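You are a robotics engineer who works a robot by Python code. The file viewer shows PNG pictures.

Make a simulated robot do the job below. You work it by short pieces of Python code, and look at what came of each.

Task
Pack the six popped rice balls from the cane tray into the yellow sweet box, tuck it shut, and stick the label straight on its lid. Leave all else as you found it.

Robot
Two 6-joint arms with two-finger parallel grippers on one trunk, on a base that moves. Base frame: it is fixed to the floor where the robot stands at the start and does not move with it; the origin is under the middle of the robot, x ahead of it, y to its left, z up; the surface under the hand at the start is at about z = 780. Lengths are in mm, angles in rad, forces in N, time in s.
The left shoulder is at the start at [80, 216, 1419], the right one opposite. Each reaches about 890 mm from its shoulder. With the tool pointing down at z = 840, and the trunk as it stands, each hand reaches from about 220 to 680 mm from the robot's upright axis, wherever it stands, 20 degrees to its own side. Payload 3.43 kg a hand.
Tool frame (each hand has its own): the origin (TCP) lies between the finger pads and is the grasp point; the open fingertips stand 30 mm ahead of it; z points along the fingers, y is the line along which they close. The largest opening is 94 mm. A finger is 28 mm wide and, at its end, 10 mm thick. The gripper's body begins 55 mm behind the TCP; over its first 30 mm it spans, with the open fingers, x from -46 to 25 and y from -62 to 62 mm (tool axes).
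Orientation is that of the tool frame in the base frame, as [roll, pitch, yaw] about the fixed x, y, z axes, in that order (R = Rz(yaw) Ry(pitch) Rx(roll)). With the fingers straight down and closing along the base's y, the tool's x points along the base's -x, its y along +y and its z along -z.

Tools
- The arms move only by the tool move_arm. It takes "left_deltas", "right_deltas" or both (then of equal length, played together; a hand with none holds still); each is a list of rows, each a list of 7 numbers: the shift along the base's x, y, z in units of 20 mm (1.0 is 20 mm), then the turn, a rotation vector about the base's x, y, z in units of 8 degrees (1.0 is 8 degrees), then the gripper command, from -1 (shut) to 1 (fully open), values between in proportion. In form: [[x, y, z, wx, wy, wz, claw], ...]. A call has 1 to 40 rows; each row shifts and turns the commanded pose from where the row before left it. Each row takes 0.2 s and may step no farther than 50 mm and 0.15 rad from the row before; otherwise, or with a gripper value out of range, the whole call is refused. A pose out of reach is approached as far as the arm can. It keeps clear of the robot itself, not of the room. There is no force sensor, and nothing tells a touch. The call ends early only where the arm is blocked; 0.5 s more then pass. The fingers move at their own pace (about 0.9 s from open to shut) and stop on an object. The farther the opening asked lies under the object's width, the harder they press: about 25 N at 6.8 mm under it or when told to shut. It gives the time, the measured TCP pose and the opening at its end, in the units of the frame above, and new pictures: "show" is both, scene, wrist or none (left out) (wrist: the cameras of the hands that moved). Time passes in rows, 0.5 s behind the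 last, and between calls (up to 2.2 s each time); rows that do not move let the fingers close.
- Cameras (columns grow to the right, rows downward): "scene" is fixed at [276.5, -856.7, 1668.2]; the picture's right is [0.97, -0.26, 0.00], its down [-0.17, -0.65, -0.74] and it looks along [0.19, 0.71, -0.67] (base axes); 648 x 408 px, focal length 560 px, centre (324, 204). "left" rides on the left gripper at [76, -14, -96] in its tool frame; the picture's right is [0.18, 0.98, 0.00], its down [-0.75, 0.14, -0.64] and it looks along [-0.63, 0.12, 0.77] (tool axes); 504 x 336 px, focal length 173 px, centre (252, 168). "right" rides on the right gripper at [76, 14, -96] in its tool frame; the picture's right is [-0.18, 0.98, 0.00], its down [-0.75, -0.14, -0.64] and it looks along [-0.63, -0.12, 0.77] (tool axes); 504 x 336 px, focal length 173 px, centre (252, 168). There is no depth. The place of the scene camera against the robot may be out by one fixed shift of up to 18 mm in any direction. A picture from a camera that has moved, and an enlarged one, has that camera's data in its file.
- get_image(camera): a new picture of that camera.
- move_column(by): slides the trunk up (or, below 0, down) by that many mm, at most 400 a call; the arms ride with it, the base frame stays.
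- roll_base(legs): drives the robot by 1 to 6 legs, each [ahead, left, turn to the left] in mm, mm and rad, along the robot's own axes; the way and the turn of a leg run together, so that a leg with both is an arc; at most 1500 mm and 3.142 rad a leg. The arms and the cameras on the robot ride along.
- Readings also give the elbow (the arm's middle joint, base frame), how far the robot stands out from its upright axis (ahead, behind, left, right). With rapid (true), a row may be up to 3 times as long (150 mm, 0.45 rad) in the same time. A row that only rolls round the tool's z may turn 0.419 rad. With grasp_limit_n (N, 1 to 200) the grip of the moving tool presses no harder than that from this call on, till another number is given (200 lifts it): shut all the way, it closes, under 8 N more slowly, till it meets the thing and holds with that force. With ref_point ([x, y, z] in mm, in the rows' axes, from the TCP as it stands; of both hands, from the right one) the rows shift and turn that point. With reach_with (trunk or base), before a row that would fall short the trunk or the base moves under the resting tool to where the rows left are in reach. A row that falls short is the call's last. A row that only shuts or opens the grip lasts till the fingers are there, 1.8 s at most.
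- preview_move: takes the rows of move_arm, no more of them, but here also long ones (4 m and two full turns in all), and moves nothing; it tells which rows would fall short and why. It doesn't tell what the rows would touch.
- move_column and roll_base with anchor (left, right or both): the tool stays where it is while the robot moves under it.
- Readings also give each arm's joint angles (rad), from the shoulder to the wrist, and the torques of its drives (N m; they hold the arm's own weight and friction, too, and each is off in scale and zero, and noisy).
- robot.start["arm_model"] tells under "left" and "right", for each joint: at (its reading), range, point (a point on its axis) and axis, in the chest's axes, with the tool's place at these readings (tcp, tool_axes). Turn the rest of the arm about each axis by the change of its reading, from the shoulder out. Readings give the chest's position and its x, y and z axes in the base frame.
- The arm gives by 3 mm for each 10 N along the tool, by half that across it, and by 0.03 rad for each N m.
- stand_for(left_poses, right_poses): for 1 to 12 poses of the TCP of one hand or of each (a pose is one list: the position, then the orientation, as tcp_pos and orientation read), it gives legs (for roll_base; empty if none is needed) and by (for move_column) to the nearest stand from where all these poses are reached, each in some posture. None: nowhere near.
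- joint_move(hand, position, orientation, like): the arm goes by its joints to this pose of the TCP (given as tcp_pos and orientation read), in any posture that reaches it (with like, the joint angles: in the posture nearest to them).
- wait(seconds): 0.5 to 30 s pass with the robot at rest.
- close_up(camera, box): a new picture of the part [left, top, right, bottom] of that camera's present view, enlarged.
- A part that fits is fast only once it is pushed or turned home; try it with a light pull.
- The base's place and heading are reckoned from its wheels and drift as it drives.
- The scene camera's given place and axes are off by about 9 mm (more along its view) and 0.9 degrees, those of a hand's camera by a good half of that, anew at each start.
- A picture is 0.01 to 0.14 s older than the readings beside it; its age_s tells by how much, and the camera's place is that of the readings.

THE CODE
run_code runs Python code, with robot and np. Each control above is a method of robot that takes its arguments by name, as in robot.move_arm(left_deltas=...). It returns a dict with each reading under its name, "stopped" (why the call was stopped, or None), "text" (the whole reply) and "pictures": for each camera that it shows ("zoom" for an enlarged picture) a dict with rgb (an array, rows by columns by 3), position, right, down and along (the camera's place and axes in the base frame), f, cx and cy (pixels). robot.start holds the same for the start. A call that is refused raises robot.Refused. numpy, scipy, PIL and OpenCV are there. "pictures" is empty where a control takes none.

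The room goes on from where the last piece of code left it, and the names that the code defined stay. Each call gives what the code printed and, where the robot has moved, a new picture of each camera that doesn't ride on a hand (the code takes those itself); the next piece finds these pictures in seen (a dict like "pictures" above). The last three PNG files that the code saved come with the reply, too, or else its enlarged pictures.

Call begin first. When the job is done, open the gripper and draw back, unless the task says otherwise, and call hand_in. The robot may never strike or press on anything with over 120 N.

Request:
begin()

```text
The code runs in /workdir/runs/start0.
clock: 0.0
left_tcp_pos: [501.3, 185.4, 944.1]
left_orientation: [3.141, -0.002, -3.141]
left_gripper_width: 93.9
left_joint angles: [-0.072, 0.211, 0.0, 1.721, 0.0, -1.93, 0.072]
left_joint torques: [-1.15, 12.13, 1.79, 6.68, -0.08, 0.0, 0.0]
left_elbow: [194.5, 211.6, 1075.2]
right_tcp_pos: [524.6, -345.1, 892.1]
right_orientation: [-3.141, 0.001, 3.141]
right_gripper_width: 94.1
right_joint angles: [0.283, 0.304, 0.0, 1.422, 0.0, -1.726, -0.283]
right_joint torques: [-0.2, 14.97, -0.07, 5.48, 0.0, 0.03, 0.17]
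right_elbow: [216.2, -258.4, 1082.3]
trunk travel left (down, up): [-750.0, 90.0]
robot x, y, heading: [-1.7, 0.0, 0.002]
stands out: [572.0, 332.0, 304.0, 407.0]
chest position: [0.1, 0.4, 1418.4]
chest axes: [[1.0, 0.0, -0.0002], [0.0, 1.0, 0.0], [0.0002, 0.0, 1.0]]
at 0 s; pictures: scene
```

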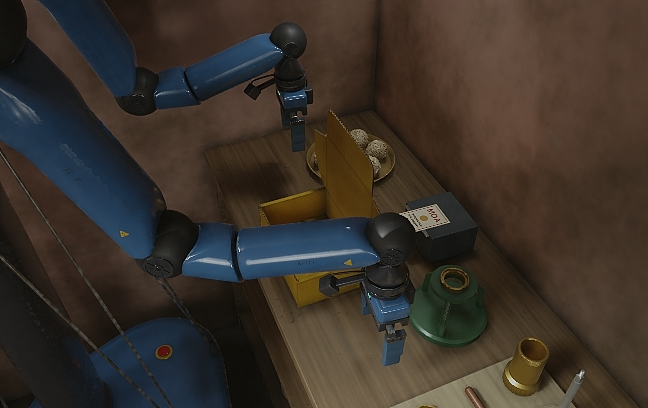

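```python
from PIL import Image
import json
print({k:v for k,v in robot.start.items() if k not in ('pictures','text')})
def save(p,name,scale=1):
    im=Image.fromarray(np.asarray(p['rgb']).astype(np.uint8))
    if scale!=1: im=im.resize((int(im.width*scale),int(im.height*scale)),Image.LANCZOS)
    im.save(name)
r=robot.close_up(camera='scene',box=[230,90,500,330]); save(r['pictures']['zoom'],'z1.png')
print({k:v for k,v in r['pictures']['zoom'].items() if k!='rgb'}, r['pictures']['zoom']['rgb'].shape)
r=robot.get_image(camera='left'); L0=r['pictures']['left']; save(L0,'l.png',2)
r=robot.get_image(camera='right'); R0=r['pictures']['right']; save(R0,'r.png',2)
print({k:v for k,v in L0.items() if k!='rgb'})
```

```text
{'stopped': None, 'clock': 0.0, 'left_tcp_pos': [501.3, 185.4, 944.1], 'left_orientation': [3.141, -0.002, -3.141], 'left_gripper_width': 93.9, 'left_joint angles': [-0.072, 0.211, 0.0, 1.721, 0.0, -1.93, 0.072], 'left_joint torques': [-1.15, 12.13, 1.79, 6.68, -0.08, 0.0, 0.0], 'left_elbow': [194.5, 211.6, 1075.2], 'right_tcp_pos': [524.6, -345.1, 892.1], 'right_orientation': [-3.141, 0.001, 3.141], 'right_gripper_width': 94.1, 'right_joint angles': [0.283, 0.304, 0.0, 1.422, 0.0, -1.726, -0.283], 'right_joint torques': [-0.2, 14.97, -0.07, 5.48, 0.0, 0.03, 0.17], 'right_elbow': [216.2, -258.4, 1082.3], 'trunk travel left (down, up)': [-750.0, 90.0], 'robot x, y, heading': [-1.7, 0.0, 0.002], 'stands out': [572.0, 332.0, 304.0, 407.0], 'chest position': [0.1, 0.4, 1418.4], 'chest axes': [[1.0, 0.0, -0.0002], [0.0, 1.0, 0.0], [0.0002, 0.0, 1.0]], 'arm_model': {'left': {'at': [-0.07156, 0.21049, 0.0, 1.72002, 0.0, -1.93051, 0.07156], 'range': [[-1.8675, 1.8675], [-1.15192, 2.16421], [0.0, 0.0], [0.03491, 2.56563], [-2.86234, 2.86234], [-2.00713, 2.00713], [-3.00197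, 3.00197]], 'point': [[79.6, 215.7, 102.1], [79.7, 215.7, 0.2], [102.4, 214.0, -106.1], [191.4, 207.7, -346.5], [299.3, 199.9, -345.3], [500.8, 185.5, -269.2], [500.9, 185.5, -339.2]], 'axis': [[-0.0002, 0.0, 1.0], [-0.0715, -0.9974, 0.0], [0.0, 0.0, 0.0], [-0.0715, -0.9974, 0.0], [-0.9335, 0.0669, -0.3523], [-0.0715, -0.9974, 0.0], [-0.0003, 0.0, 1.0]], 'slides': [False, False, False, False, False, False, False], 'tcp': [500.9, 185.5, -474.2], 'tool_axes': [[-1.0, 0.0, -0.0003], [0.0, 1.0, 0.0], [0.0003, 0.0, -1.0]]}, 'right': {'at': [0.28344, 0.30439, 0.0, 1.42175, 0.0, -1.72613, -0.28344], 'range': [[-1.8675, 1.8675], [-1.15192, 2.16421], [0.0, 0.0], [0.03491, 2.56563], [-2.86234, 2.86234], [-2.00713, 2.00713], [-3.00197, 3.00197]], 'point': [[79.6, -215.6, 102.1], [79.7, -215.6, 0.2], [111.0, -224.7, -103.5], [217.9, -255.8, -334.4], [319.8, -285.5, -355.3], [524.6, -345.2, -321.8], [524.6, -345.2, -391.8]], 'axis': [[0.0002, 0.0, -1.0], [-0.2797, -0.9601, 0.0], [0.0, 0.0, 0.0], [-0.2797, -0.9601, 0.0], [0.9485, -0.2763, 0.1549], [-0.2797, -0.9601, 0.0], [0.0002, -0.0001, -1.0]], 'slides': [False, False, False, False, False, False, False], 'tcp': [524.7, -345.2, -526.8], 'tool_axes': [[-1.0, 0.0001, -0.0002], [0.0001, 1.0, -0.0001], [0.0002, -0.0001, -1.0]]}}}
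{'position': array([ 276.5, -856.7, 1668.2]), 'right': array([ 0.9659, -0.259 ,  0.    ]), 'down': array([-0.1744, -0.6504, -0.7393]), 'along': array([ 0.1915,  0.7141, -0.6734]), 'f': 952.8, 'cx': 254.3, 'cy': 193.8, 'age_s': 0.037} (408, 648, 3)
{'position': array([ 425.3,  170.6, 1039.9]), 'right': array([-1.833e-01,  9.831e-01,  5.000e-04]), 'down': array([0.7549, 0.1404, 0.6406]), 'along': array([ 0.6297,  0.1178, -0.7679]), 'f': 172.9, 'cx': 252.0, 'cy': 168.0, 'age_s': 0.025}
at 0 s; pictures: z1.png, l.png, r.png
```

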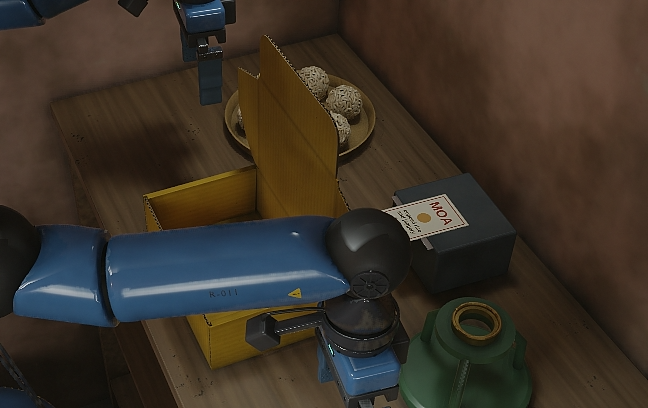

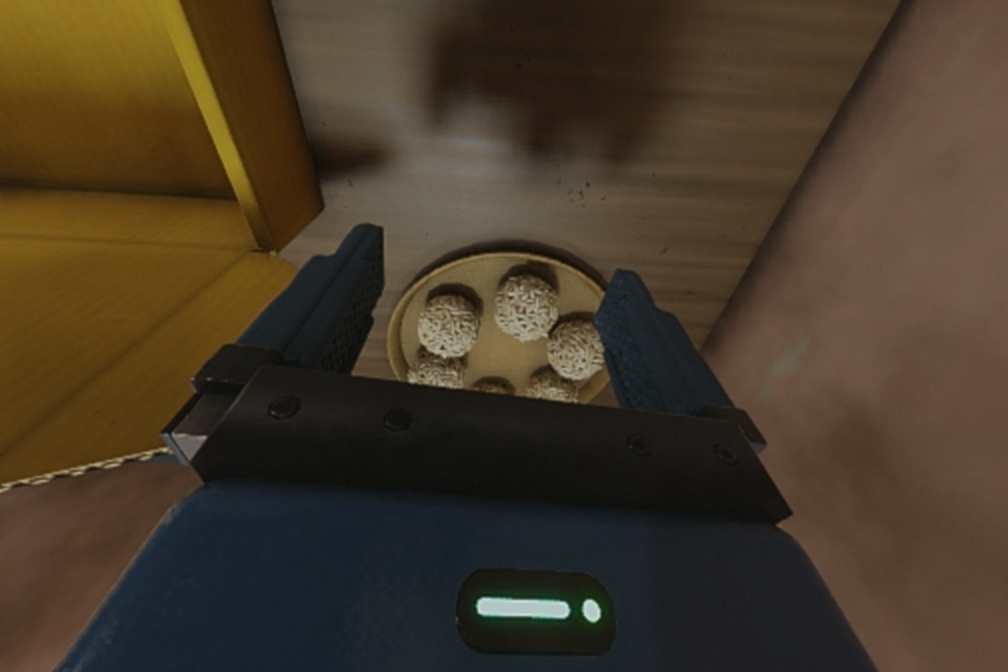

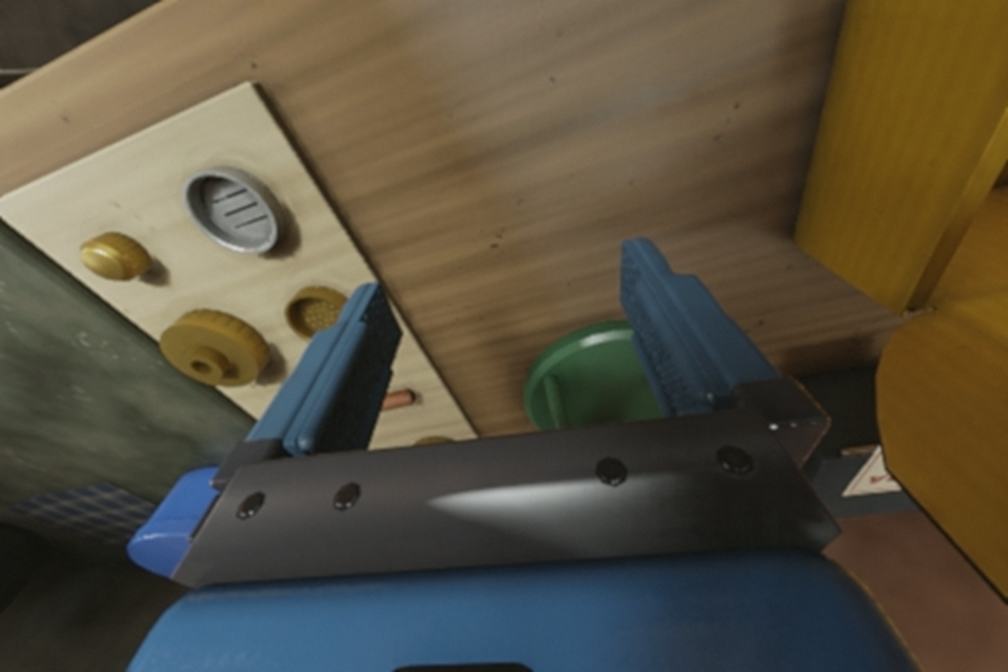

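```python
from scipy.spatial.transform import Rotation as Rot
import cv2
def ray(p,u,v):
    d=np.array(p['along'])+np.array(p['right'])*(u-p['cx'])/p['f']+np.array(p['down'])*(v-p['cy'])/p['f']
    return np.array(p['position'],float), d/np.linalg.norm(d)
def onz(p,u,v,z):
    o,d=ray(p,u,v); return o+d*(z-o[2])/d[2]
def proj(p,X):
    d=np.array(X,float)-np.array(p['position']); zc=d@np.array(p['along'])
    return np.array([p['cx']+p['f']*(d@np.array(p['right']))/zc, p['cy']+p['f']*(d@np.array(p['down']))/zc])
def tri(obs):
    A=np.zeros((3,3));b=np.zeros(3)
    for p,u,v in obs:
        o,d=ray(p,u,v); M=np.eye(3)-np.outer(d,d); A+=M;b+=M@o
    X=np.linalg.solve(A,b)
    return X,[np.round(proj(p,X)-[u,v],1) for p,u,v in obs]
np.set_printoptions(precision=1,suppress=True)
r=robot.close_up(camera='scene',box=[230,90,500,330]); Z0=r['pictures']['zoom']
for n,(u,v,z) in dict(boxFRbot=(211,368,780),tableFL=(50,102,780),tableBL=(340,33,780),trayc=(300,115,790),lidtop=(265,35,1000),dark=(508,288,780),green=(470,385,780)).items():
    print(n,onz(Z0,u,v,z))
for n,(u,v,z) in dict(boxBLbot=(323,207,780),tray=(505,340,790),b1=(527,305,805),b2=(449,324,805),b3=(577,348,805)).items():
    print(n,onz(L0,u/2,v/2,z))
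print(onz(R0,795/2,240/2,780),onz(R0,900/2,315/2,780))
```

```text
boxFRbot [ 403.6 -190.   780. ]
tableFL [278.3 370.9 780. ]
tableBL [774.8 439.4 780. ]
trayc [638.3 226.9 790. ]
lidtop [ 557.6  138.7 1000. ]
dark [ 789.8 -165.6  780. ]
green [ 682.  -289.3  780. ]
boxBLbot [539.9  54.7 780. ]
tray [634.9 210.8 790. ]
b1 [581.8 219.2 805. ]
b2 [613.4 157.7 805. ]
b3 [619.8 274.6 805. ]
[ 574.  -167.8  780. ] [651.9 -71.1 780. ]
at 0 s; pictures: 005_zoom.png
```

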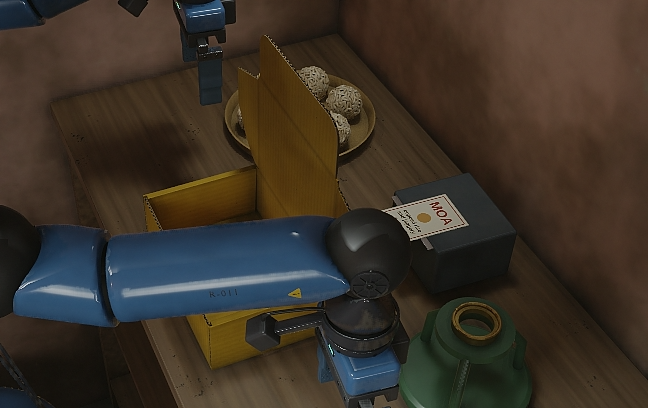

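```python
state={}
def upd(r):
    for h in ('left','right'):
        if h+'_tcp_pos' in r:
            state[h]=dict(p=np.array(r[h+'_tcp_pos'],float),R=Rot.from_euler('xyz',r[h+'_orientation']).as_matrix(),w=r[h+'_gripper_width'],q=r[h+'_joint angles'],t=r[h+'_joint torques'],e=r[h+'_elbow'])
    state['r']=r
upd(robot.start)
cmd={h:dict(p=state[h]['p'].copy(),R=state[h]['R'].copy(),g=1.0) for h in ('left','right')}
RD=np.array([[-1,0,0],[0,1,0],[0,0,-1.]])
def Rz(d): return Rot.from_euler('z',d,degrees=True).as_matrix()
def Ry(d): return Rot.from_euler('y',d,degrees=True).as_matrix()
def Rx(d): return Rot.from_euler('x',d,degrees=True).as_matrix()
def gw(w): return float(np.clip(w/94*2-1,-1,1))
def mkrows(p0,R0,p1,R1,g,step=30,astep=0.12,n=None):
    dp=np.array(p1,float)-p0; rv=Rot.from_matrix(R1@R0.T).as_rotvec()
    if n is None: n=int(max(1,np.ceil(np.linalg.norm(dp)/step),np.ceil(np.linalg.norm(rv)/astep)))
    return [list(map(float,dp/n/20))+list(map(float,rv/n/np.radians(8)))+[float(g)] for _ in range(n)]
def sync(h):
    cmd[h]['p']=state[h]['p'].copy(); cmd[h]['R']=state[h]['R'].copy()
def rep(h):
    s=state[h]; er=np.degrees(Rot.from_matrix(s['R']@cmd[h]['R'].T).as_rotvec())
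    print(h,'p',s['p'],'err',s['p']-cmd[h]['p'],'rerr',er,'w',s['w'],'q',np.round(s['q'],2).tolist(),'t',s['t'],'clk',state['r'].get('clock'))
def plan(h,wps,step=30,astep=0.12):
    p,R,g=cmd[h]['p'],cmd[h]['R'],cmd[h]['g']; rows=[]
    for w in wps:
        p1=np.array(w.get('p',p),float)+np.array(w.get('d',[0,0,0])); R1=w.get('R',R); g=w.get('g',g)
        rows+=mkrows(p,R,p1,R1,g,w.get('step',step),w.get('astep',astep),w.get('n'))
        p,R=p1,R1
    return rows,p,R,g
def path(h,wps,step=30,astep=0.12,quiet=False,**kw):
    rows,p,R,g=plan(h,wps,step,astep)
    for i in range(0,len(rows),40):
        r=robot.move_arm(**{h+'_deltas':rows[i:i+40]},**kw); upd(r)
        if r['stopped']:
            print('STOPPED',r['stopped']); print(r['text']); sync(h); cmd[h]['g']=rows[i][-1]; rep(h); return False
    cmd[h].update(p=p,R=R,g=g)
    if not quiet: rep(h)
    return True
def go(h,p=None,R=None,g=None,d=None,step=30,astep=0.12,n=None,**kw):
    w={k:v for k,v in dict(p=p,R=R,g=g,d=d,n=n).items() if v is not None}
    return path(h,[w],step,astep,**kw)
def prev(h,wps):
    rows,p,R,g=plan(h,wps,48,0.145)
    r=robot.preview_move(**{h+'_deltas':rows[:40]}); print(len(rows),r['text']); return r
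def pic(c,name=None,scale=2):
    p=robot.get_image(camera=c)['pictures'][c]
    if name: save(p,name,scale)
    return p
def zoom(c,box,name=None,scale=1):
    p=robot.close_up(camera=c,box=[float(b) for b in box])['pictures']['zoom']
    if name: save(p,name,scale)
    return p
print(onz(robot.start['pictures']['scene'],292,400,780))
prev('right',[dict(p=[524,-345,1050]),dict(p=[300,-520,1050])])
go('right',p=[524,-345,1050]); print(state['r']['text'])
```

```text
[ 348.3 -378.8  780. ]
10 right hand would fall short: row 3, 4, 5, 6, 7, 8, 9, 10 (row 3: joint 5 at its end (1 is at the shoulder); short by 21.0 mm and 0.0 rad; no clear posture reaches the last pose from here; it does with the base 0.0 mm ahead and 200.0 to the left; it does with the tool turned by [-0.524, 0.0, 0.0] rad about the base axes; with reach_with the robot looks for a place from which the rows are in reach)
right p [ 524.5 -346.1  988.4] err [  0.5  -1.1 -61.6] rerr [0. 0. 0.] w 94.1 q [0.28, 0.35, 0.0, 1.66, 0.0, -2.01, -0.28] t [-0.24, 16.03, -0.12, 5.0, 0.0, -0.03, 0.17] clk 1.2
clock: 1.2
left_tcp_pos: [501.6, 185.4, 943.7]
left_orientation: [3.141, -0.002, -3.141]
left_gripper_width: 93.9
left_joint angles: [-0.072, 0.211, 0.0, 1.717, 0.0, -1.93, 0.072]
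left_joint torques: [-1.09, 11.98, 1.91, 6.75, -0.07, -0.01, -0.02]
left_elbow: [194.5, 211.6, 1075.2]
right_tcp_pos: [524.5, -346.1, 988.4]
right_orientation: [-3.141, 0.001, 3.141]
right_gripper_width: 94.1
right_joint angles: [0.284, 0.353, 0.0, 1.66, 0.0, -2.012, -0.284]
right_joint torques: [-0.24, 16.03, -0.12, 5.0, 0.0, -0.03, 0.17]
right_elbow: [233.2, -259.1, 1089.1]
right hand out of reach, approached as far as the arm can: row 4 (row 4: joint 5 at its end (1 is at the shoulder); short by 7.0 mm and 0.0 rad)
right joints allow a turn about the tool's z of: [3.142, -2.618]
trunk travel left (down, up): [-750.0, 90.0]
robot x, y, heading: [-1.7, 0.0, 0.002]
stands out: [574.0, 332.0, 304.0, 407.0]
chest position: [0.1, 0.4, 1418.4]
chest axes: [[1.0, 0.0, -0.0002], [0.0, 1.0, 0.0], [0.0002, 0.0, 1.0]]
at 1 s; pictures: scene
```

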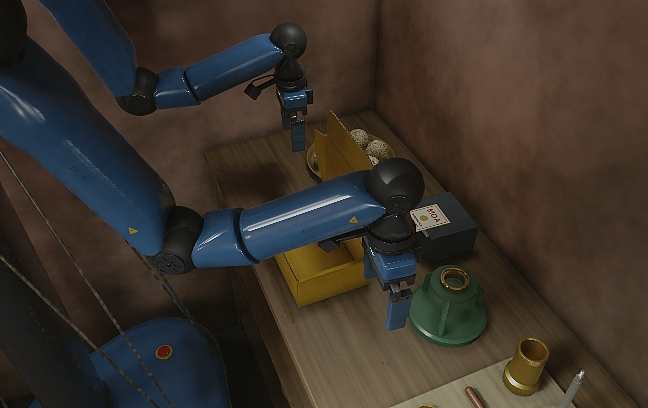

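```python
sync('right')
def path(h,wps,step=30,astep=0.12,quiet=False,**kw):
    rows,p,R,g=plan(h,wps,step,astep)
    for i in range(0,len(rows),40):
        r=robot.move_arm(**{h+'_deltas':rows[i:i+40]},**kw); upd(r)
        if r['stopped'] or 'out of reach' in r['text']:
            print('STOPPED',r['stopped']); print([l for l in r['text'].split('\n') if 'reach' in l or 'block' in l or 'stop' in l]); rep(h); sync(h); cmd[h]['g']=rows[i][-1]; return False
    cmd[h].update(p=p,R=R,g=g)
    if not quiet: rep(h)
    return True
AM=robot.start['arm_model']
def fk(h,q,chest=None):
    m=AM[h]; R=np.eye(3); t=np.zeros(3); pts=[]
    for i in range(7):
        a=np.array(m['axis'][i]); c=np.array(m['point'][i]); pts.append(R@c+t)
        if np.linalg.norm(a)==0: continue
        Ri=Rot.from_rotvec(a/np.linalg.norm(a)*(q[i]-m['at'][i])).as_matrix()
        t=R@(c-Ri@c)+t; R=R@Ri
    ch=np.array(state['r']['chest position'] if chest is None else chest)
    return R@np.array(m['tcp'])+t+ch, R@np.array(m['tool_axes']).T, [p+ch for p in pts]
from scipy.optimize import least_squares
def ik(h,p,R,q0=None,chest=None):
    m=AM[h]; idx=[0,1,3,4,5,6]; q0=np.array(state[h]['q'] if q0 is None else q0,float)
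    lo=np.array([m['range'][i][0] for i in idx]);hi=np.array([m['range'][i][1] for i in idx])
    def f(x):
        q=np.zeros(7);q[idx]=x; P,RR,_=fk(h,q,chest)
        return np.r_[P-p,200*Rot.from_matrix(RR@R.T).as_rotvec()]
    s=least_squares(f,np.clip(q0[idx],lo+1e-3,hi-1e-3),bounds=(lo,hi)); q=np.zeros(7);q[idx]=s.x
    return q,np.linalg.norm(s.fun)
r=robot.move_column(by=88); upd(r); sync('left'); sync('right'); print(r['text'])
print(fk('right',state['right']['q'])[0])
prev('right',[dict(p=[330,-480,1030])])
```

```text
clock: 2.9
left_tcp_pos: [502.1, 186.1, 1030.7]
left_orientation: [3.141, -0.002, -3.141]
left_gripper_width: 93.9
left_joint angles: [-0.072, 0.213, 0.0, 1.721, 0.0, -1.932, 0.072]
left_joint torques: [-1.19, 12.53, 1.8, 6.88, -0.08, -0.08, 0.0]
left_elbow: [192.7, 210.1, 1159.7]
right_tcp_pos: [524.8, -345.9, 1075.6]
right_orientation: [-3.141, -0.001, 3.141]
right_gripper_width: 94.1
right_joint angles: [0.284, 0.356, 0.0, 1.658, 0.0, -2.014, -0.284]
right_joint torques: [-0.08, 16.03, -0.11, 5.53, 0.01, -0.08, 0.15]
right_elbow: [234.3, -263.4, 1180.9]
trunk travel left (down, up): [-838.0, 2.0]
robot x, y, heading: [-1.8, 0.0, 0.002]
stands out: [574.0, 332.0, 304.0, 407.0]
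chest position: [0.1, 0.5, 1504.4]
chest axes: [[1.0, 0.0, -0.0003], [0.0, 1.0, 0.0], [0.0003, 0.0, 1.0]]
[ 525.1 -345.  1075.6]
6 every row is in reach
at 3 s; pictures: scene
```

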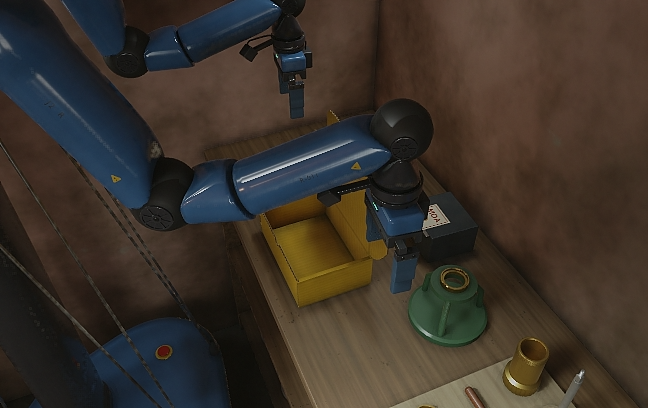

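```python
R1=pic('right','r.png'); L1=pic('left','l.png')
go('right',p=[300,-470,1020])
Z1=zoom('scene',[230,90,500,330],'z1.png',1.6)
```

```text
right p [ 299.5 -469.9 1020.7] err [-0.5  0.1  0.7] rerr [ 0.2 -0.2  0.2] w 94.1 q [0.86, -0.03, 0.0, 1.98, 0.0, -1.96, -0.86] t [-0.57, 8.7, -0.11, 5.57, -0.06, 0.02, 0.21] clk 5.2
at 5 s; pictures: scene, r.png, l.png, z1.png
```

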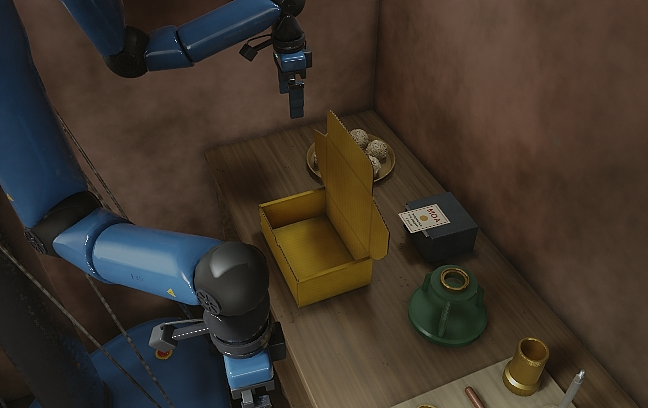

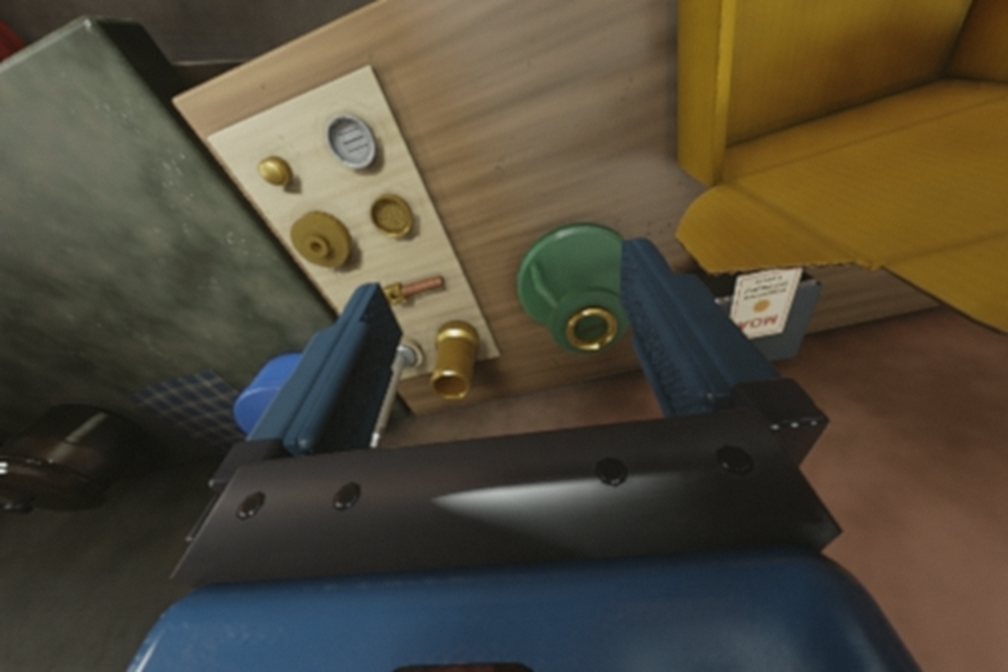

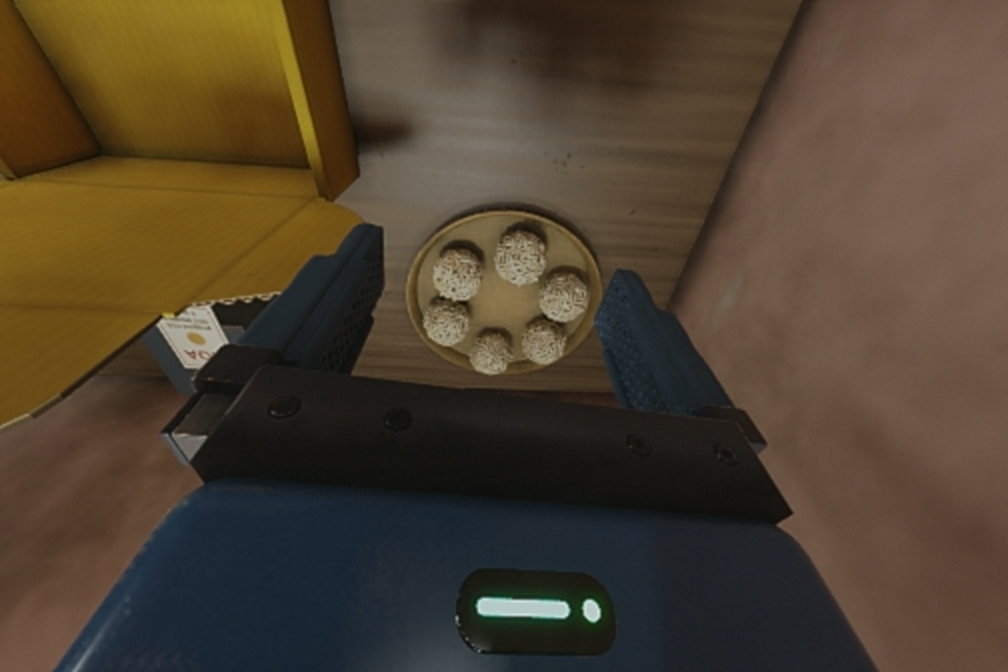

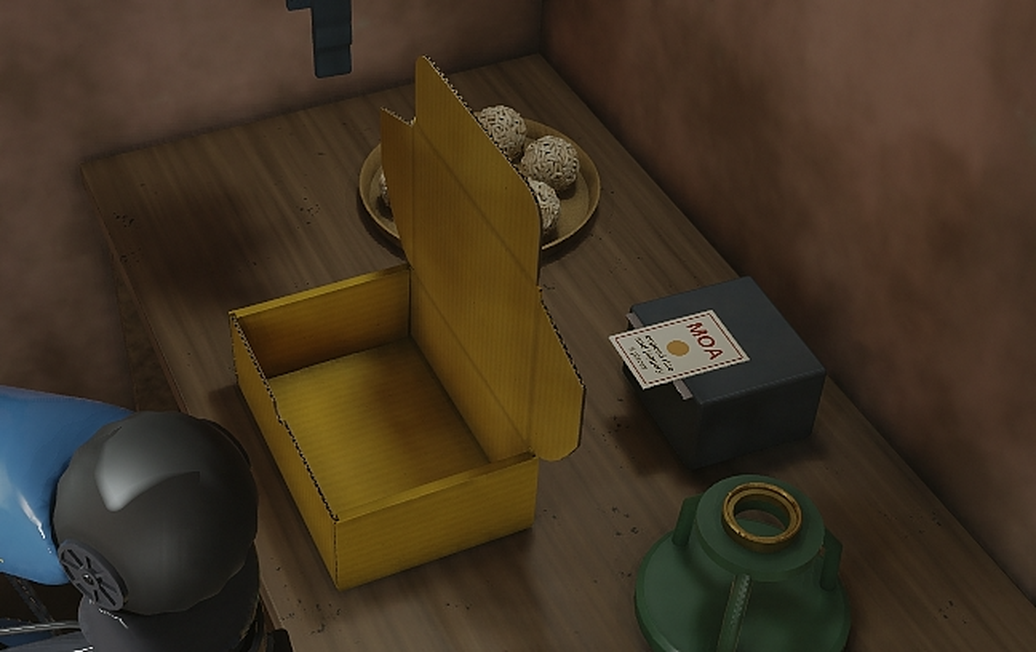

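```python
Za=zoom('scene',[280,100,420,200],'za.png',1.6)
Zb=zoom('scene',[250,180,410,315],'zb.png',1.6)
Zc=zoom('scene',[385,180,493,270],'zc.png',1.6)
```

```text
at 5 s; pictures: za.png, zb.png, zc.png
```

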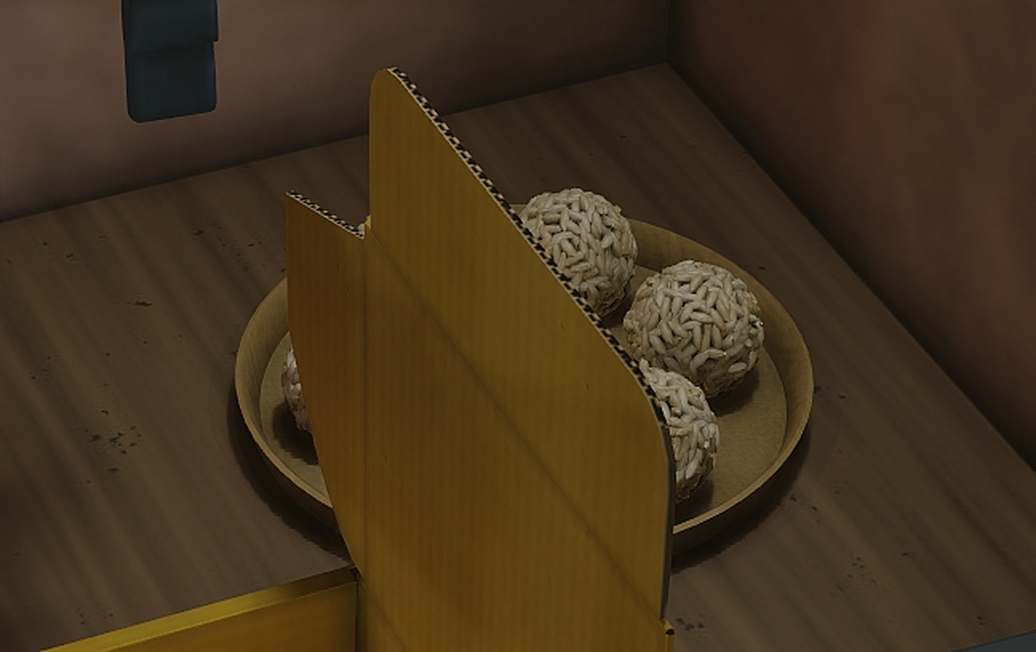

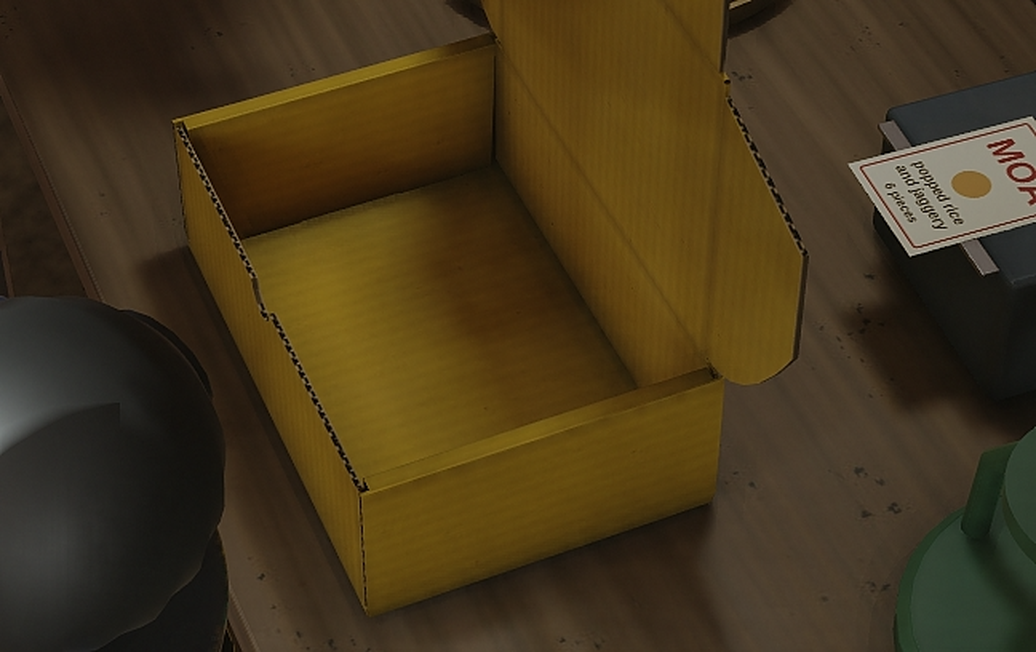

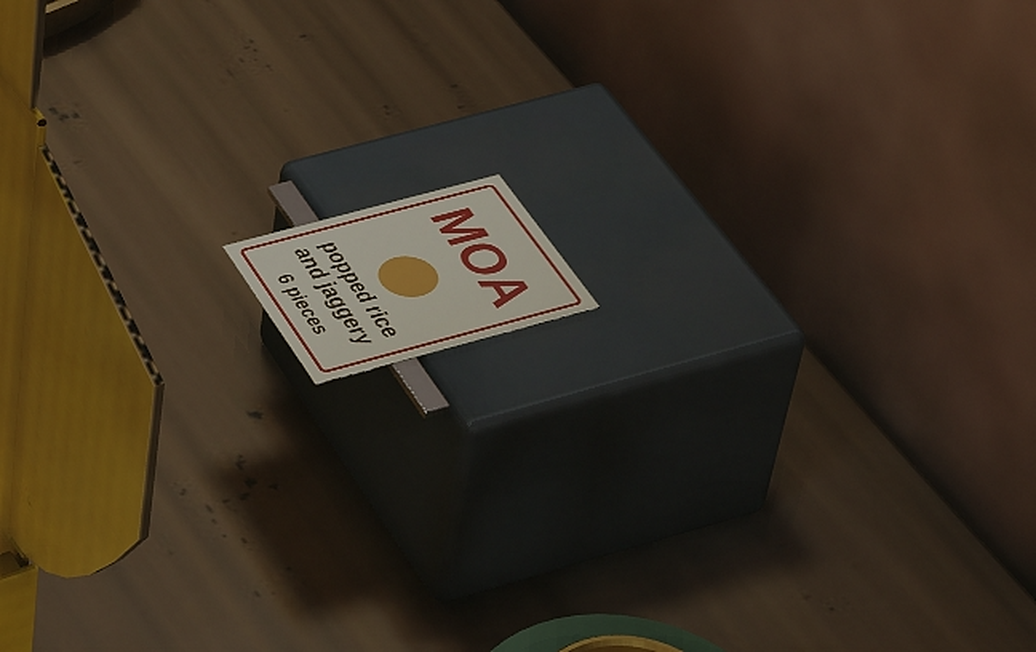

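```python
wp=[dict(p=[330,-300,1040],R=Ry(-20)@RD),dict(p=[400,-90,1060],R=Ry(-25)@RD)]
prev('right',wp)
path('right',wp[:1]); R2=pic('right','r2.png')
path('right',wp[1:]); R3=pic('right','r3.png')
```

```text
9 right hand would fall short: row 3, 4, 5, 6, 7, 8, 9 (row 3: the arm would meet the robot's body; short by 29.0 mm and 0.052 rad; another posture of the arm reaches the last pose; with reach_with the robot looks for a place from which the rows are in reach)
STOPPED None
["right hand out of reach, approached as far as the arm can: row 4 (row 4: the arm would meet the robot's body; short by 14.0 mm and 0.035 rad)"]
right p [ 316.6 -371.1 1032.9] err [16.6 98.9 12.9] rerr [  0.1 -11.8  -0.2] w 94.1 q [0.67, -0.26, 0.0, 2.23, 0.13, -1.8, -0.63] t [-0.07, 4.63, -0.18, 5.19, 0.21, 0.24, 0.15] clk 6.2
STOPPED None
["right hand out of reach, approached as far as the arm can: row 1 (row 1: the arm would meet the robot's body; short by 29.0 mm and 0.017 rad)"]
right p [ 316.9 -368.8 1032.1] err [ 0.3  2.3 -0.8] rerr [ 0.1 -0.   0. ] w 94.1 q [0.67, -0.26, 0.0, 2.23, 0.13, -1.8, -0.62] t [-0.4, 3.65, -0.1, 5.64, 0.09, 0.26, 0.18] clk 6.6
at 7 s; pictures: scene, r2.png, r3.png
```

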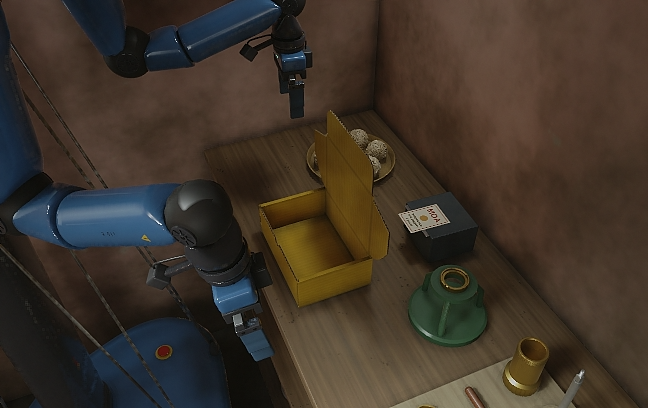

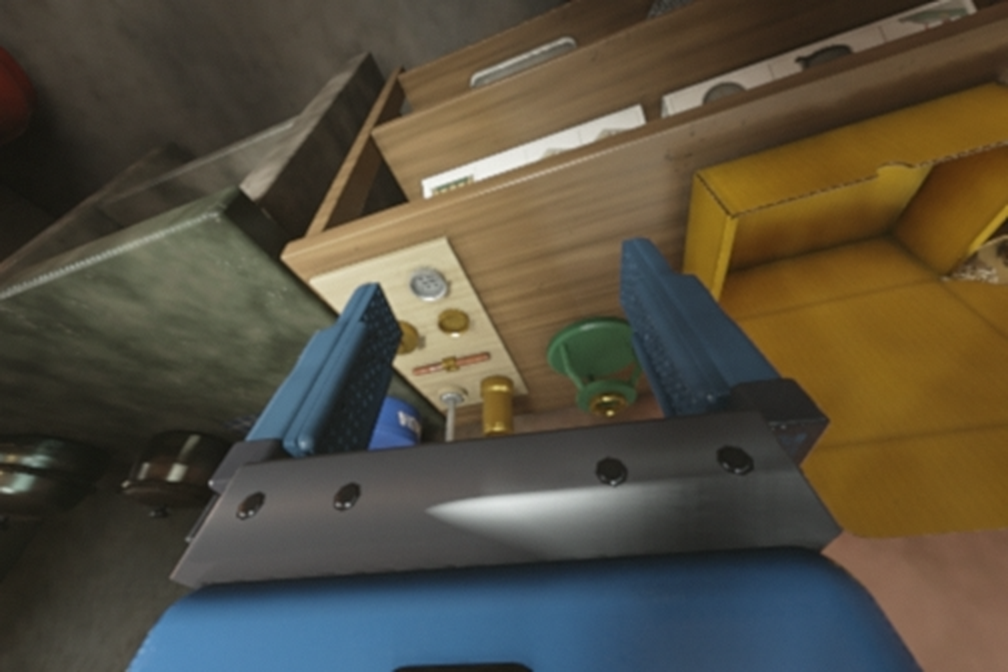

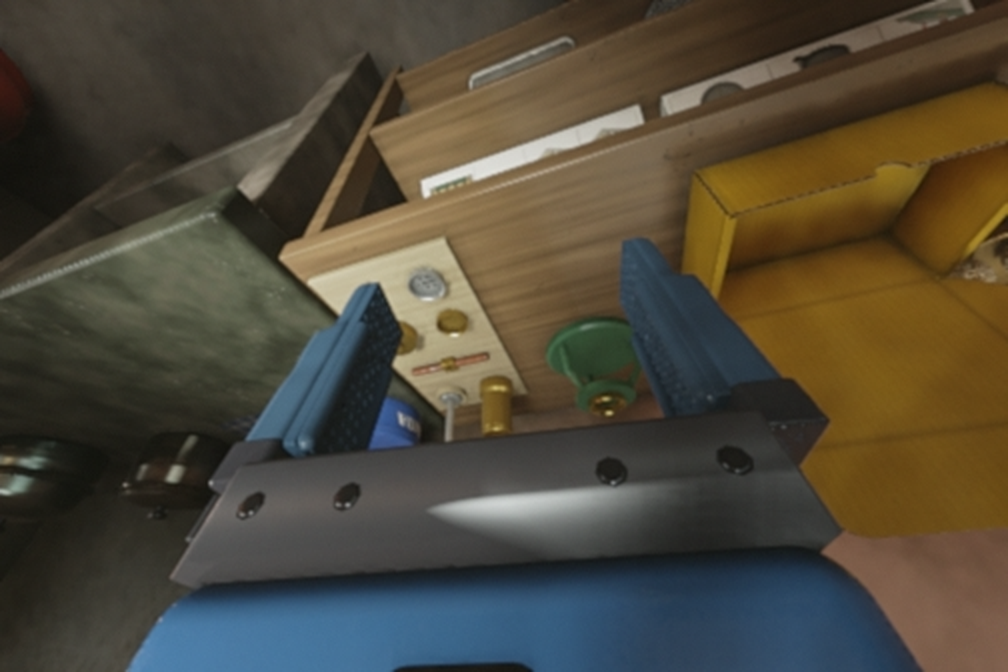

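```python
_path=path
def path(h,wps,step=30,astep=0.12,quiet=False,check=True,**kw):
    if check:
        rows,p,R,g=plan(h,wps,step,astep)
        if len(rows)>40: rows,p,R,g=plan(h,[{k:v for k,v in w.items() if k not in('step','astep','n')} for w in wps],48,0.145)
        t=robot.preview_move(**{h+'_deltas':rows[:40]})['text']
        if 'every row is in reach' not in t:
            print('NOT MOVED:',t); raise RuntimeError('unreachable')
    ok=_path(h,wps,step,astep,quiet,**kw)
    if not ok: raise RuntimeError('stopped')
    return ok
path('right',[dict(p=[440,-330,1050],R=Ry(-10)@RD)]); R2b=pic('right','r2.png')
path('right',[dict(p=[440,-80,1060],R=Ry(-10)@RD)]); R4=pic('right','r3.png')
```

```text
right p [ 440.6 -330.6 1050.6] err [ 0.6 -0.6  0.6] rerr [-0.4 -0.2  0.4] w 94.1 q [0.34, 0.02, 0.0, 2.02, 0.06, -1.86, -0.32] t [0.17, 8.82, -0.06, 5.67, 0.14, 0.31, 0.11] clk 8.2
right p [ 439.8  -80.6 1059.3] err [-0.2 -0.6 -0.7] rerr [-0.6 -0.4  0.2] w 94.1 q [-0.4, 0.04, 0.0, 2.02, -0.08, -1.9, 0.36] t [-0.2, 9.17, 0.03, 5.15, 0.02, 0.3, 0.22] clk 10.4
at 10 s; pictures: scene, r2.png, r3.png
```

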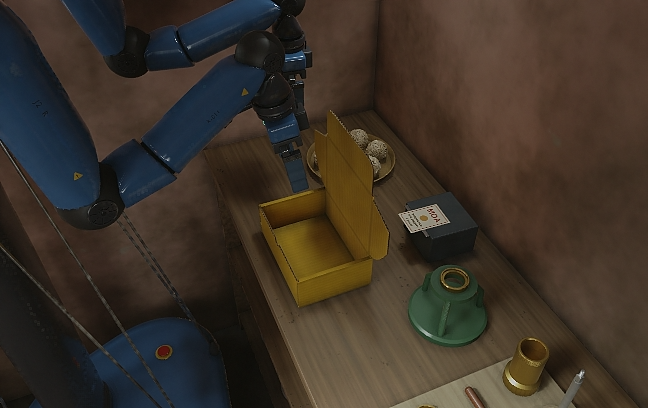

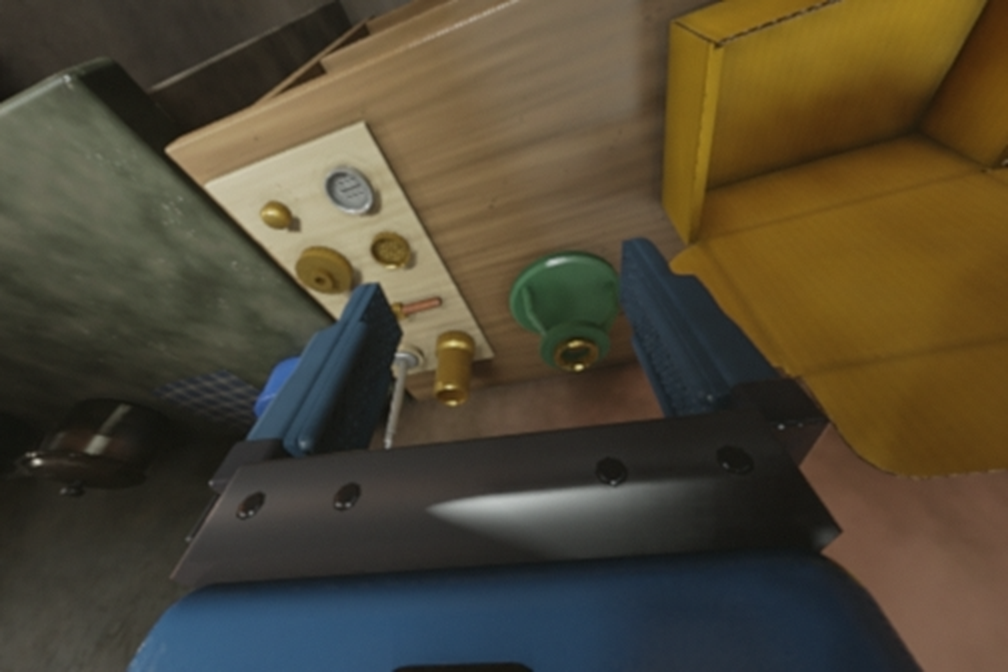

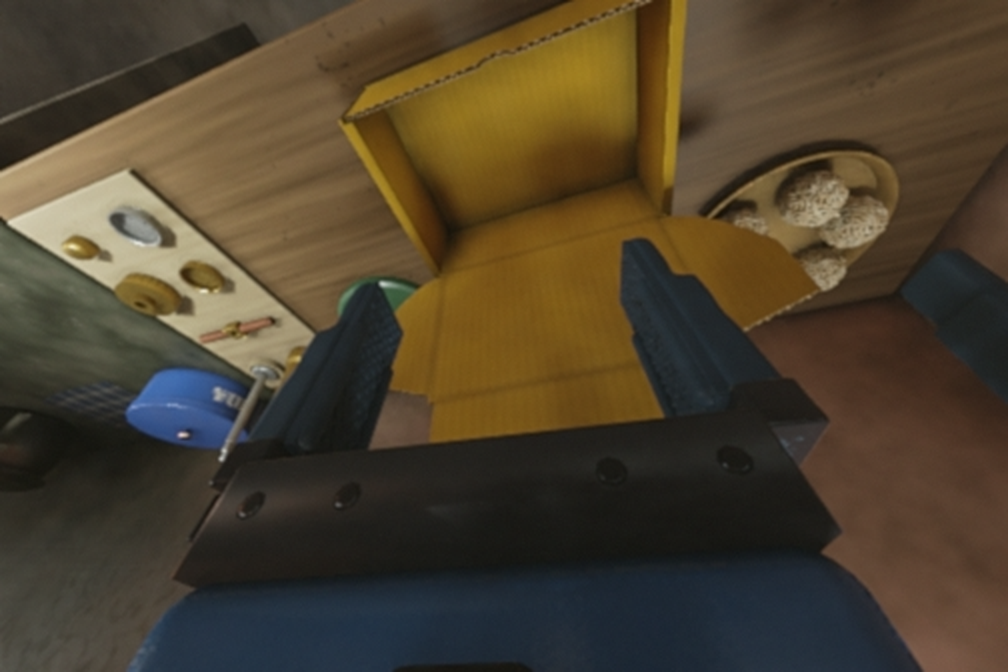

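```python
def T(*obs):
    o=[]
    for p,u,v,*s in obs:
        s=s[0] if s else (2 if p['rgb'].shape[1]==504 else 1.6)
        o.append((p,u/s,v/s))
    return tri(o)
print('FRtop',T((R2b,716,45),(R4,342,122),(R3,733,216)), T((R2b,716,45),(R4,342,122),(R3,733,216),(Zb,363,490)))
print('BRtop',T((R2b,692,243),(R4,437,275),(R1,712,185)), T((R2b,692,243),(R4,437,275),(R1,712,185),(Zb,722,378)))
print('FRbot',T((R2b,671,22),(R3,697,171),(R4,364,88)), T((R2b,671,22),(R3,697,171),(R4,364,88),(Zb,367,615)))
print('BRbot',T((R2b,662,203),(R1,679,162),(R0,795,240)), T((R2b,662,203),(R1,679,162),(R0,795,240),(Zb,713,502)))
print('BLin',T((R2b,918,134),(R4,637,178),(R3,888,236),(R1,946,77)))
print('BRin',T((L1,102,153),(R4,450,233)))
print('BLtop',T((R4,671,213),(L1,332,199),(L0,276,252)))
print('BLbot',T((L1,359,175),(L0,323,207)))
for n,(u,v,z) in dict(FL=(176,121,848),FR=(363,490,848),BR=(722,378,848),BL=(497,36,848),FRb=(367,615,780),BRb=(713,502,780),FLb=(187,247,780)).items(): print(n,onz(Zb,u/1.6,v/1.6,z))
for a,b in [((527,305),(520,256)),((449,324),(457,272)),((577,348),(563,295))]: print('ball',T((L0,*a),(L1,*b)))
print('ball',T((L0,577,348),(L1,563,295),(R4,856,220)),T((L0,527,305),(L1,520,256),(R4,812,197)))
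```

```text
FRtop (array([ 418.2, -189. ,  864.2]), [array([ 0.4, -0.8]), array([0.2, 0.1]), array([-0.4,  0.4])]) (array([ 414.2, -190.6,  863.9]), [array([-0.1, -4.8]), array([-2.3, -2.9]), array([-0.7, -1.7]), array([ 14.9, -10.8])])
BRtop (array([ 570.7, -170. ,  859.5]), [array([-1.4, -0.2]), array([0.4, 0.7]), array([ 1.1, -1. ])]) (array([ 565.5, -171.1,  861.5]), [array([-1. , -1.7]), array([-1. , -0.4]), array([ 1.6, -3.6]), array([12.8, -8. ])])
FRbot (array([ 417.2, -190.6,  789.5]), [array([ 0.8, -1.2]), array([-0.7,  0.5]), array([0.2, 0.2])]) (array([ 413.5, -191.9,  788.3]), [array([ 0.1, -4.5]), array([-1.2, -1.5]), array([-1.4, -2.4]), array([ 14.8, -11. ])])
BRbot (array([ 571.2, -171.6,  785.2]), [array([ 0.1, -0.2]), array([-0.1,  0.1]), array([0.2, 0.2])]) (array([ 563.1, -177.6,  794. ]), [array([-0.9, -1.1]), array([-1.1, -2.6]), array([ 1.9, -2.1]), array([11.8, -9.1])])
BLin (array([539.3,  46.4, 794. ]), [array([-0.7, -0.4]), array([0.2, 0.6]), array([-0. ,  0.1]), array([ 0.5, -0.6])])
BRin (array([ 561.1, -158.9,  795.8]), [array([-0.2,  0.6]), array([ 0. , -0.6])])
BLtop (array([538.9,  59. , 858.2]), [array([ 0.2, -1.4]), array([-0.2,  0.4]), array([-0.1,  1.5])])
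BLbot (array([546.5,  49.5, 766.6]), [array([-0.4, -0.5]), array([0.6, 0.6])])
FL [373.1  46.3 848. ]
FR [ 405.9 -183.5  848. ]
BR [ 560.1 -164.1  848. ]
BL [527.4  65.5 848. ]
FRb [ 403.5 -191.7  780. ]
BRb [ 557.5 -172.2  780. ]
FLb [370.8  34.5 780. ]
ball (array([589.9, 220.9, 793.2]), [array([-0.4,  0.1]), array([ 0.4, -0.1])])
ball (array([618.1, 157.1, 799. ]), [array([-0.2, -0. ]), array([0.1, 0. ])])
ball (array([627.1, 278.4, 796.3]), [array([-0.1,  0. ]), array([ 0.1, -0. ])])
ball (array([610.5, 269.4, 821.4]), [array([0.3, 2. ]), array([-0.2, -0.6]), array([-0.4, -0.9])]) (array([579.1, 217.5, 813.7]), [array([-0.4,  1.6]), array([ 0.2, -0.5]), array([-0. , -0.8])])
at 10 s; pictures: none, as the robot has not moved
```

```python
import time
def hires(c,k=2,rows=None):
    # stitched enlarged view
    W,H=504,336; tiles=[]; out=np.zeros((H*k,W*k,3),np.uint8)
    for j in range(k):
        for i in range(k):
            if rows is not None and j>=rows: continue
            z=zoom(c,[i*W/k,j*H/k,(i+1)*W/k,(j+1)*H/k]); out[j*H:(j+1)*H,i*W:(i+1)*W]=z['rgb']
            if i==0 and j==0: z0=z
    p=dict(z0); p['rgb']=out; p['tcp']=state[c]['p'].copy(); p['R']=state[c]['R'].copy(); p['cam']=c
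    return p
t0=time.time()
p=hires('left'); print(time.time()-t0,{k:v for k,v in p.items() if k!='rgb'}); save(p,'l.png')
LV=[p]
```

```text
2.2164204120635986 {'position': array([ 424.9,  171.3, 1127.9]), 'right': array([-0.2,  1. , -0. ]), 'down': array([0.8, 0.1, 0.6]), 'along': array([ 0.6,  0.1, -0.8]), 'f': 345.9, 'cx': 504.0, 'cy': 336.0, 'age_s': 0.025, 'tcp': array([ 501.6,  186.9, 1030.7]), 'R': array([[-1., -0., -0.],
       [-0.,  1.,  0.],
       [ 0.,  0., -1.]]), 'cam': 'left'}
at 10 s; pictures: l.png
```

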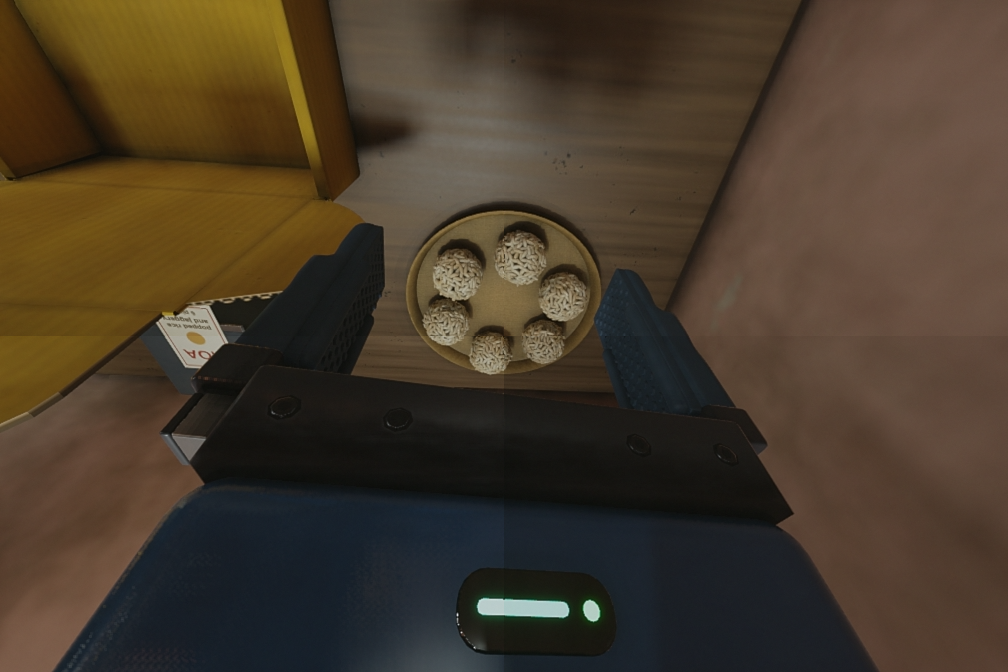

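```python
print('Lwing tip',T((R4,820,290),(Za,288,193)))
print('Lwing crease top',T((L1,165,316),(Za,368,224)))
print('Rwing tip',T((Zc,162,383),(R1,705,272)))
print('R crease top',T((Zc,42,122),(R1,885,266),(R4,432,402)))
for P,R in [([570,235,990],RD),([590,240,985],Rz(55)@RD),([590,235,985],Rz(-55)@RD),([640,235,985],Rz(-110)@RD)]:
    go('left',p=P,R=R); LV.append(hires('left'))
for i in (2,3,4): save(LV[i],f'l{i}.png')
```

```text
Lwing tip (array([509.7,  87. , 997.5]), [array([-2.8, -1.8]), array([ 0.3, -6.3])])
Lwing crease top (array([ 530.6,   48.8, 1009.4]), [array([-1.1, -8.1]), array([ 9.8, -9.2])])
Rwing tip (array([ 557.5, -244.1, 1003.7]), [array([  6.7, -11.9]), array([-2.9, -3.7])])
R crease top (array([ 561.4, -158.2, 1012.1]), [array([ 17.3, -15.8]), array([-0. , -7.3]), array([-1.6, -0.8])])
left p [570.  234.1 991.3] err [ 0.  -0.9  1.3] rerr [0.  0.2 0. ] w 93.9 q [0.04, 0.38, 0.0, 1.34, 0.0, -1.73, -0.04] t [-1.69, 14.8, 1.83, 7.02, -0.17, 0.11, 0.03] clk 11.8
left p [589.1 238.8 987.1] err [-0.9 -1.2  2.1] rerr [-0.  -0.1  0.3] w 93.9 q [0.04, 0.45, 0.0, 1.23, 0.0, -1.68, 0.92] t [-1.45, 15.97, 1.79, 7.08, -0.09, 0.06, 0.0] clk 13.8
left p [589.7 234.7 986.1] err [-0.3 -0.3  1.1] rerr [-0.4 -0.1 -0.5] w 93.9 q [0.04, 0.44, 0.0, 1.23, 0.0, -1.68, -1.01] t [-1.42, 16.5, 1.84, 6.5, -0.17, 0.03, -0.04] clk 17.4
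left p [638.5 234.  985.8] err [-1.5 -1.   0.8] rerr [-0.   0.2 -0.1] w 93.9 q [0.03, 0.63, 0.0, 0.93, 0.0, -1.56, -1.95] t [-1.29, 18.66, 1.78, 6.81, -0.11, 0.02, 0.01] clk 19.4
at 19 s; pictures: scene, l2.png, l3.png, l4.png
```

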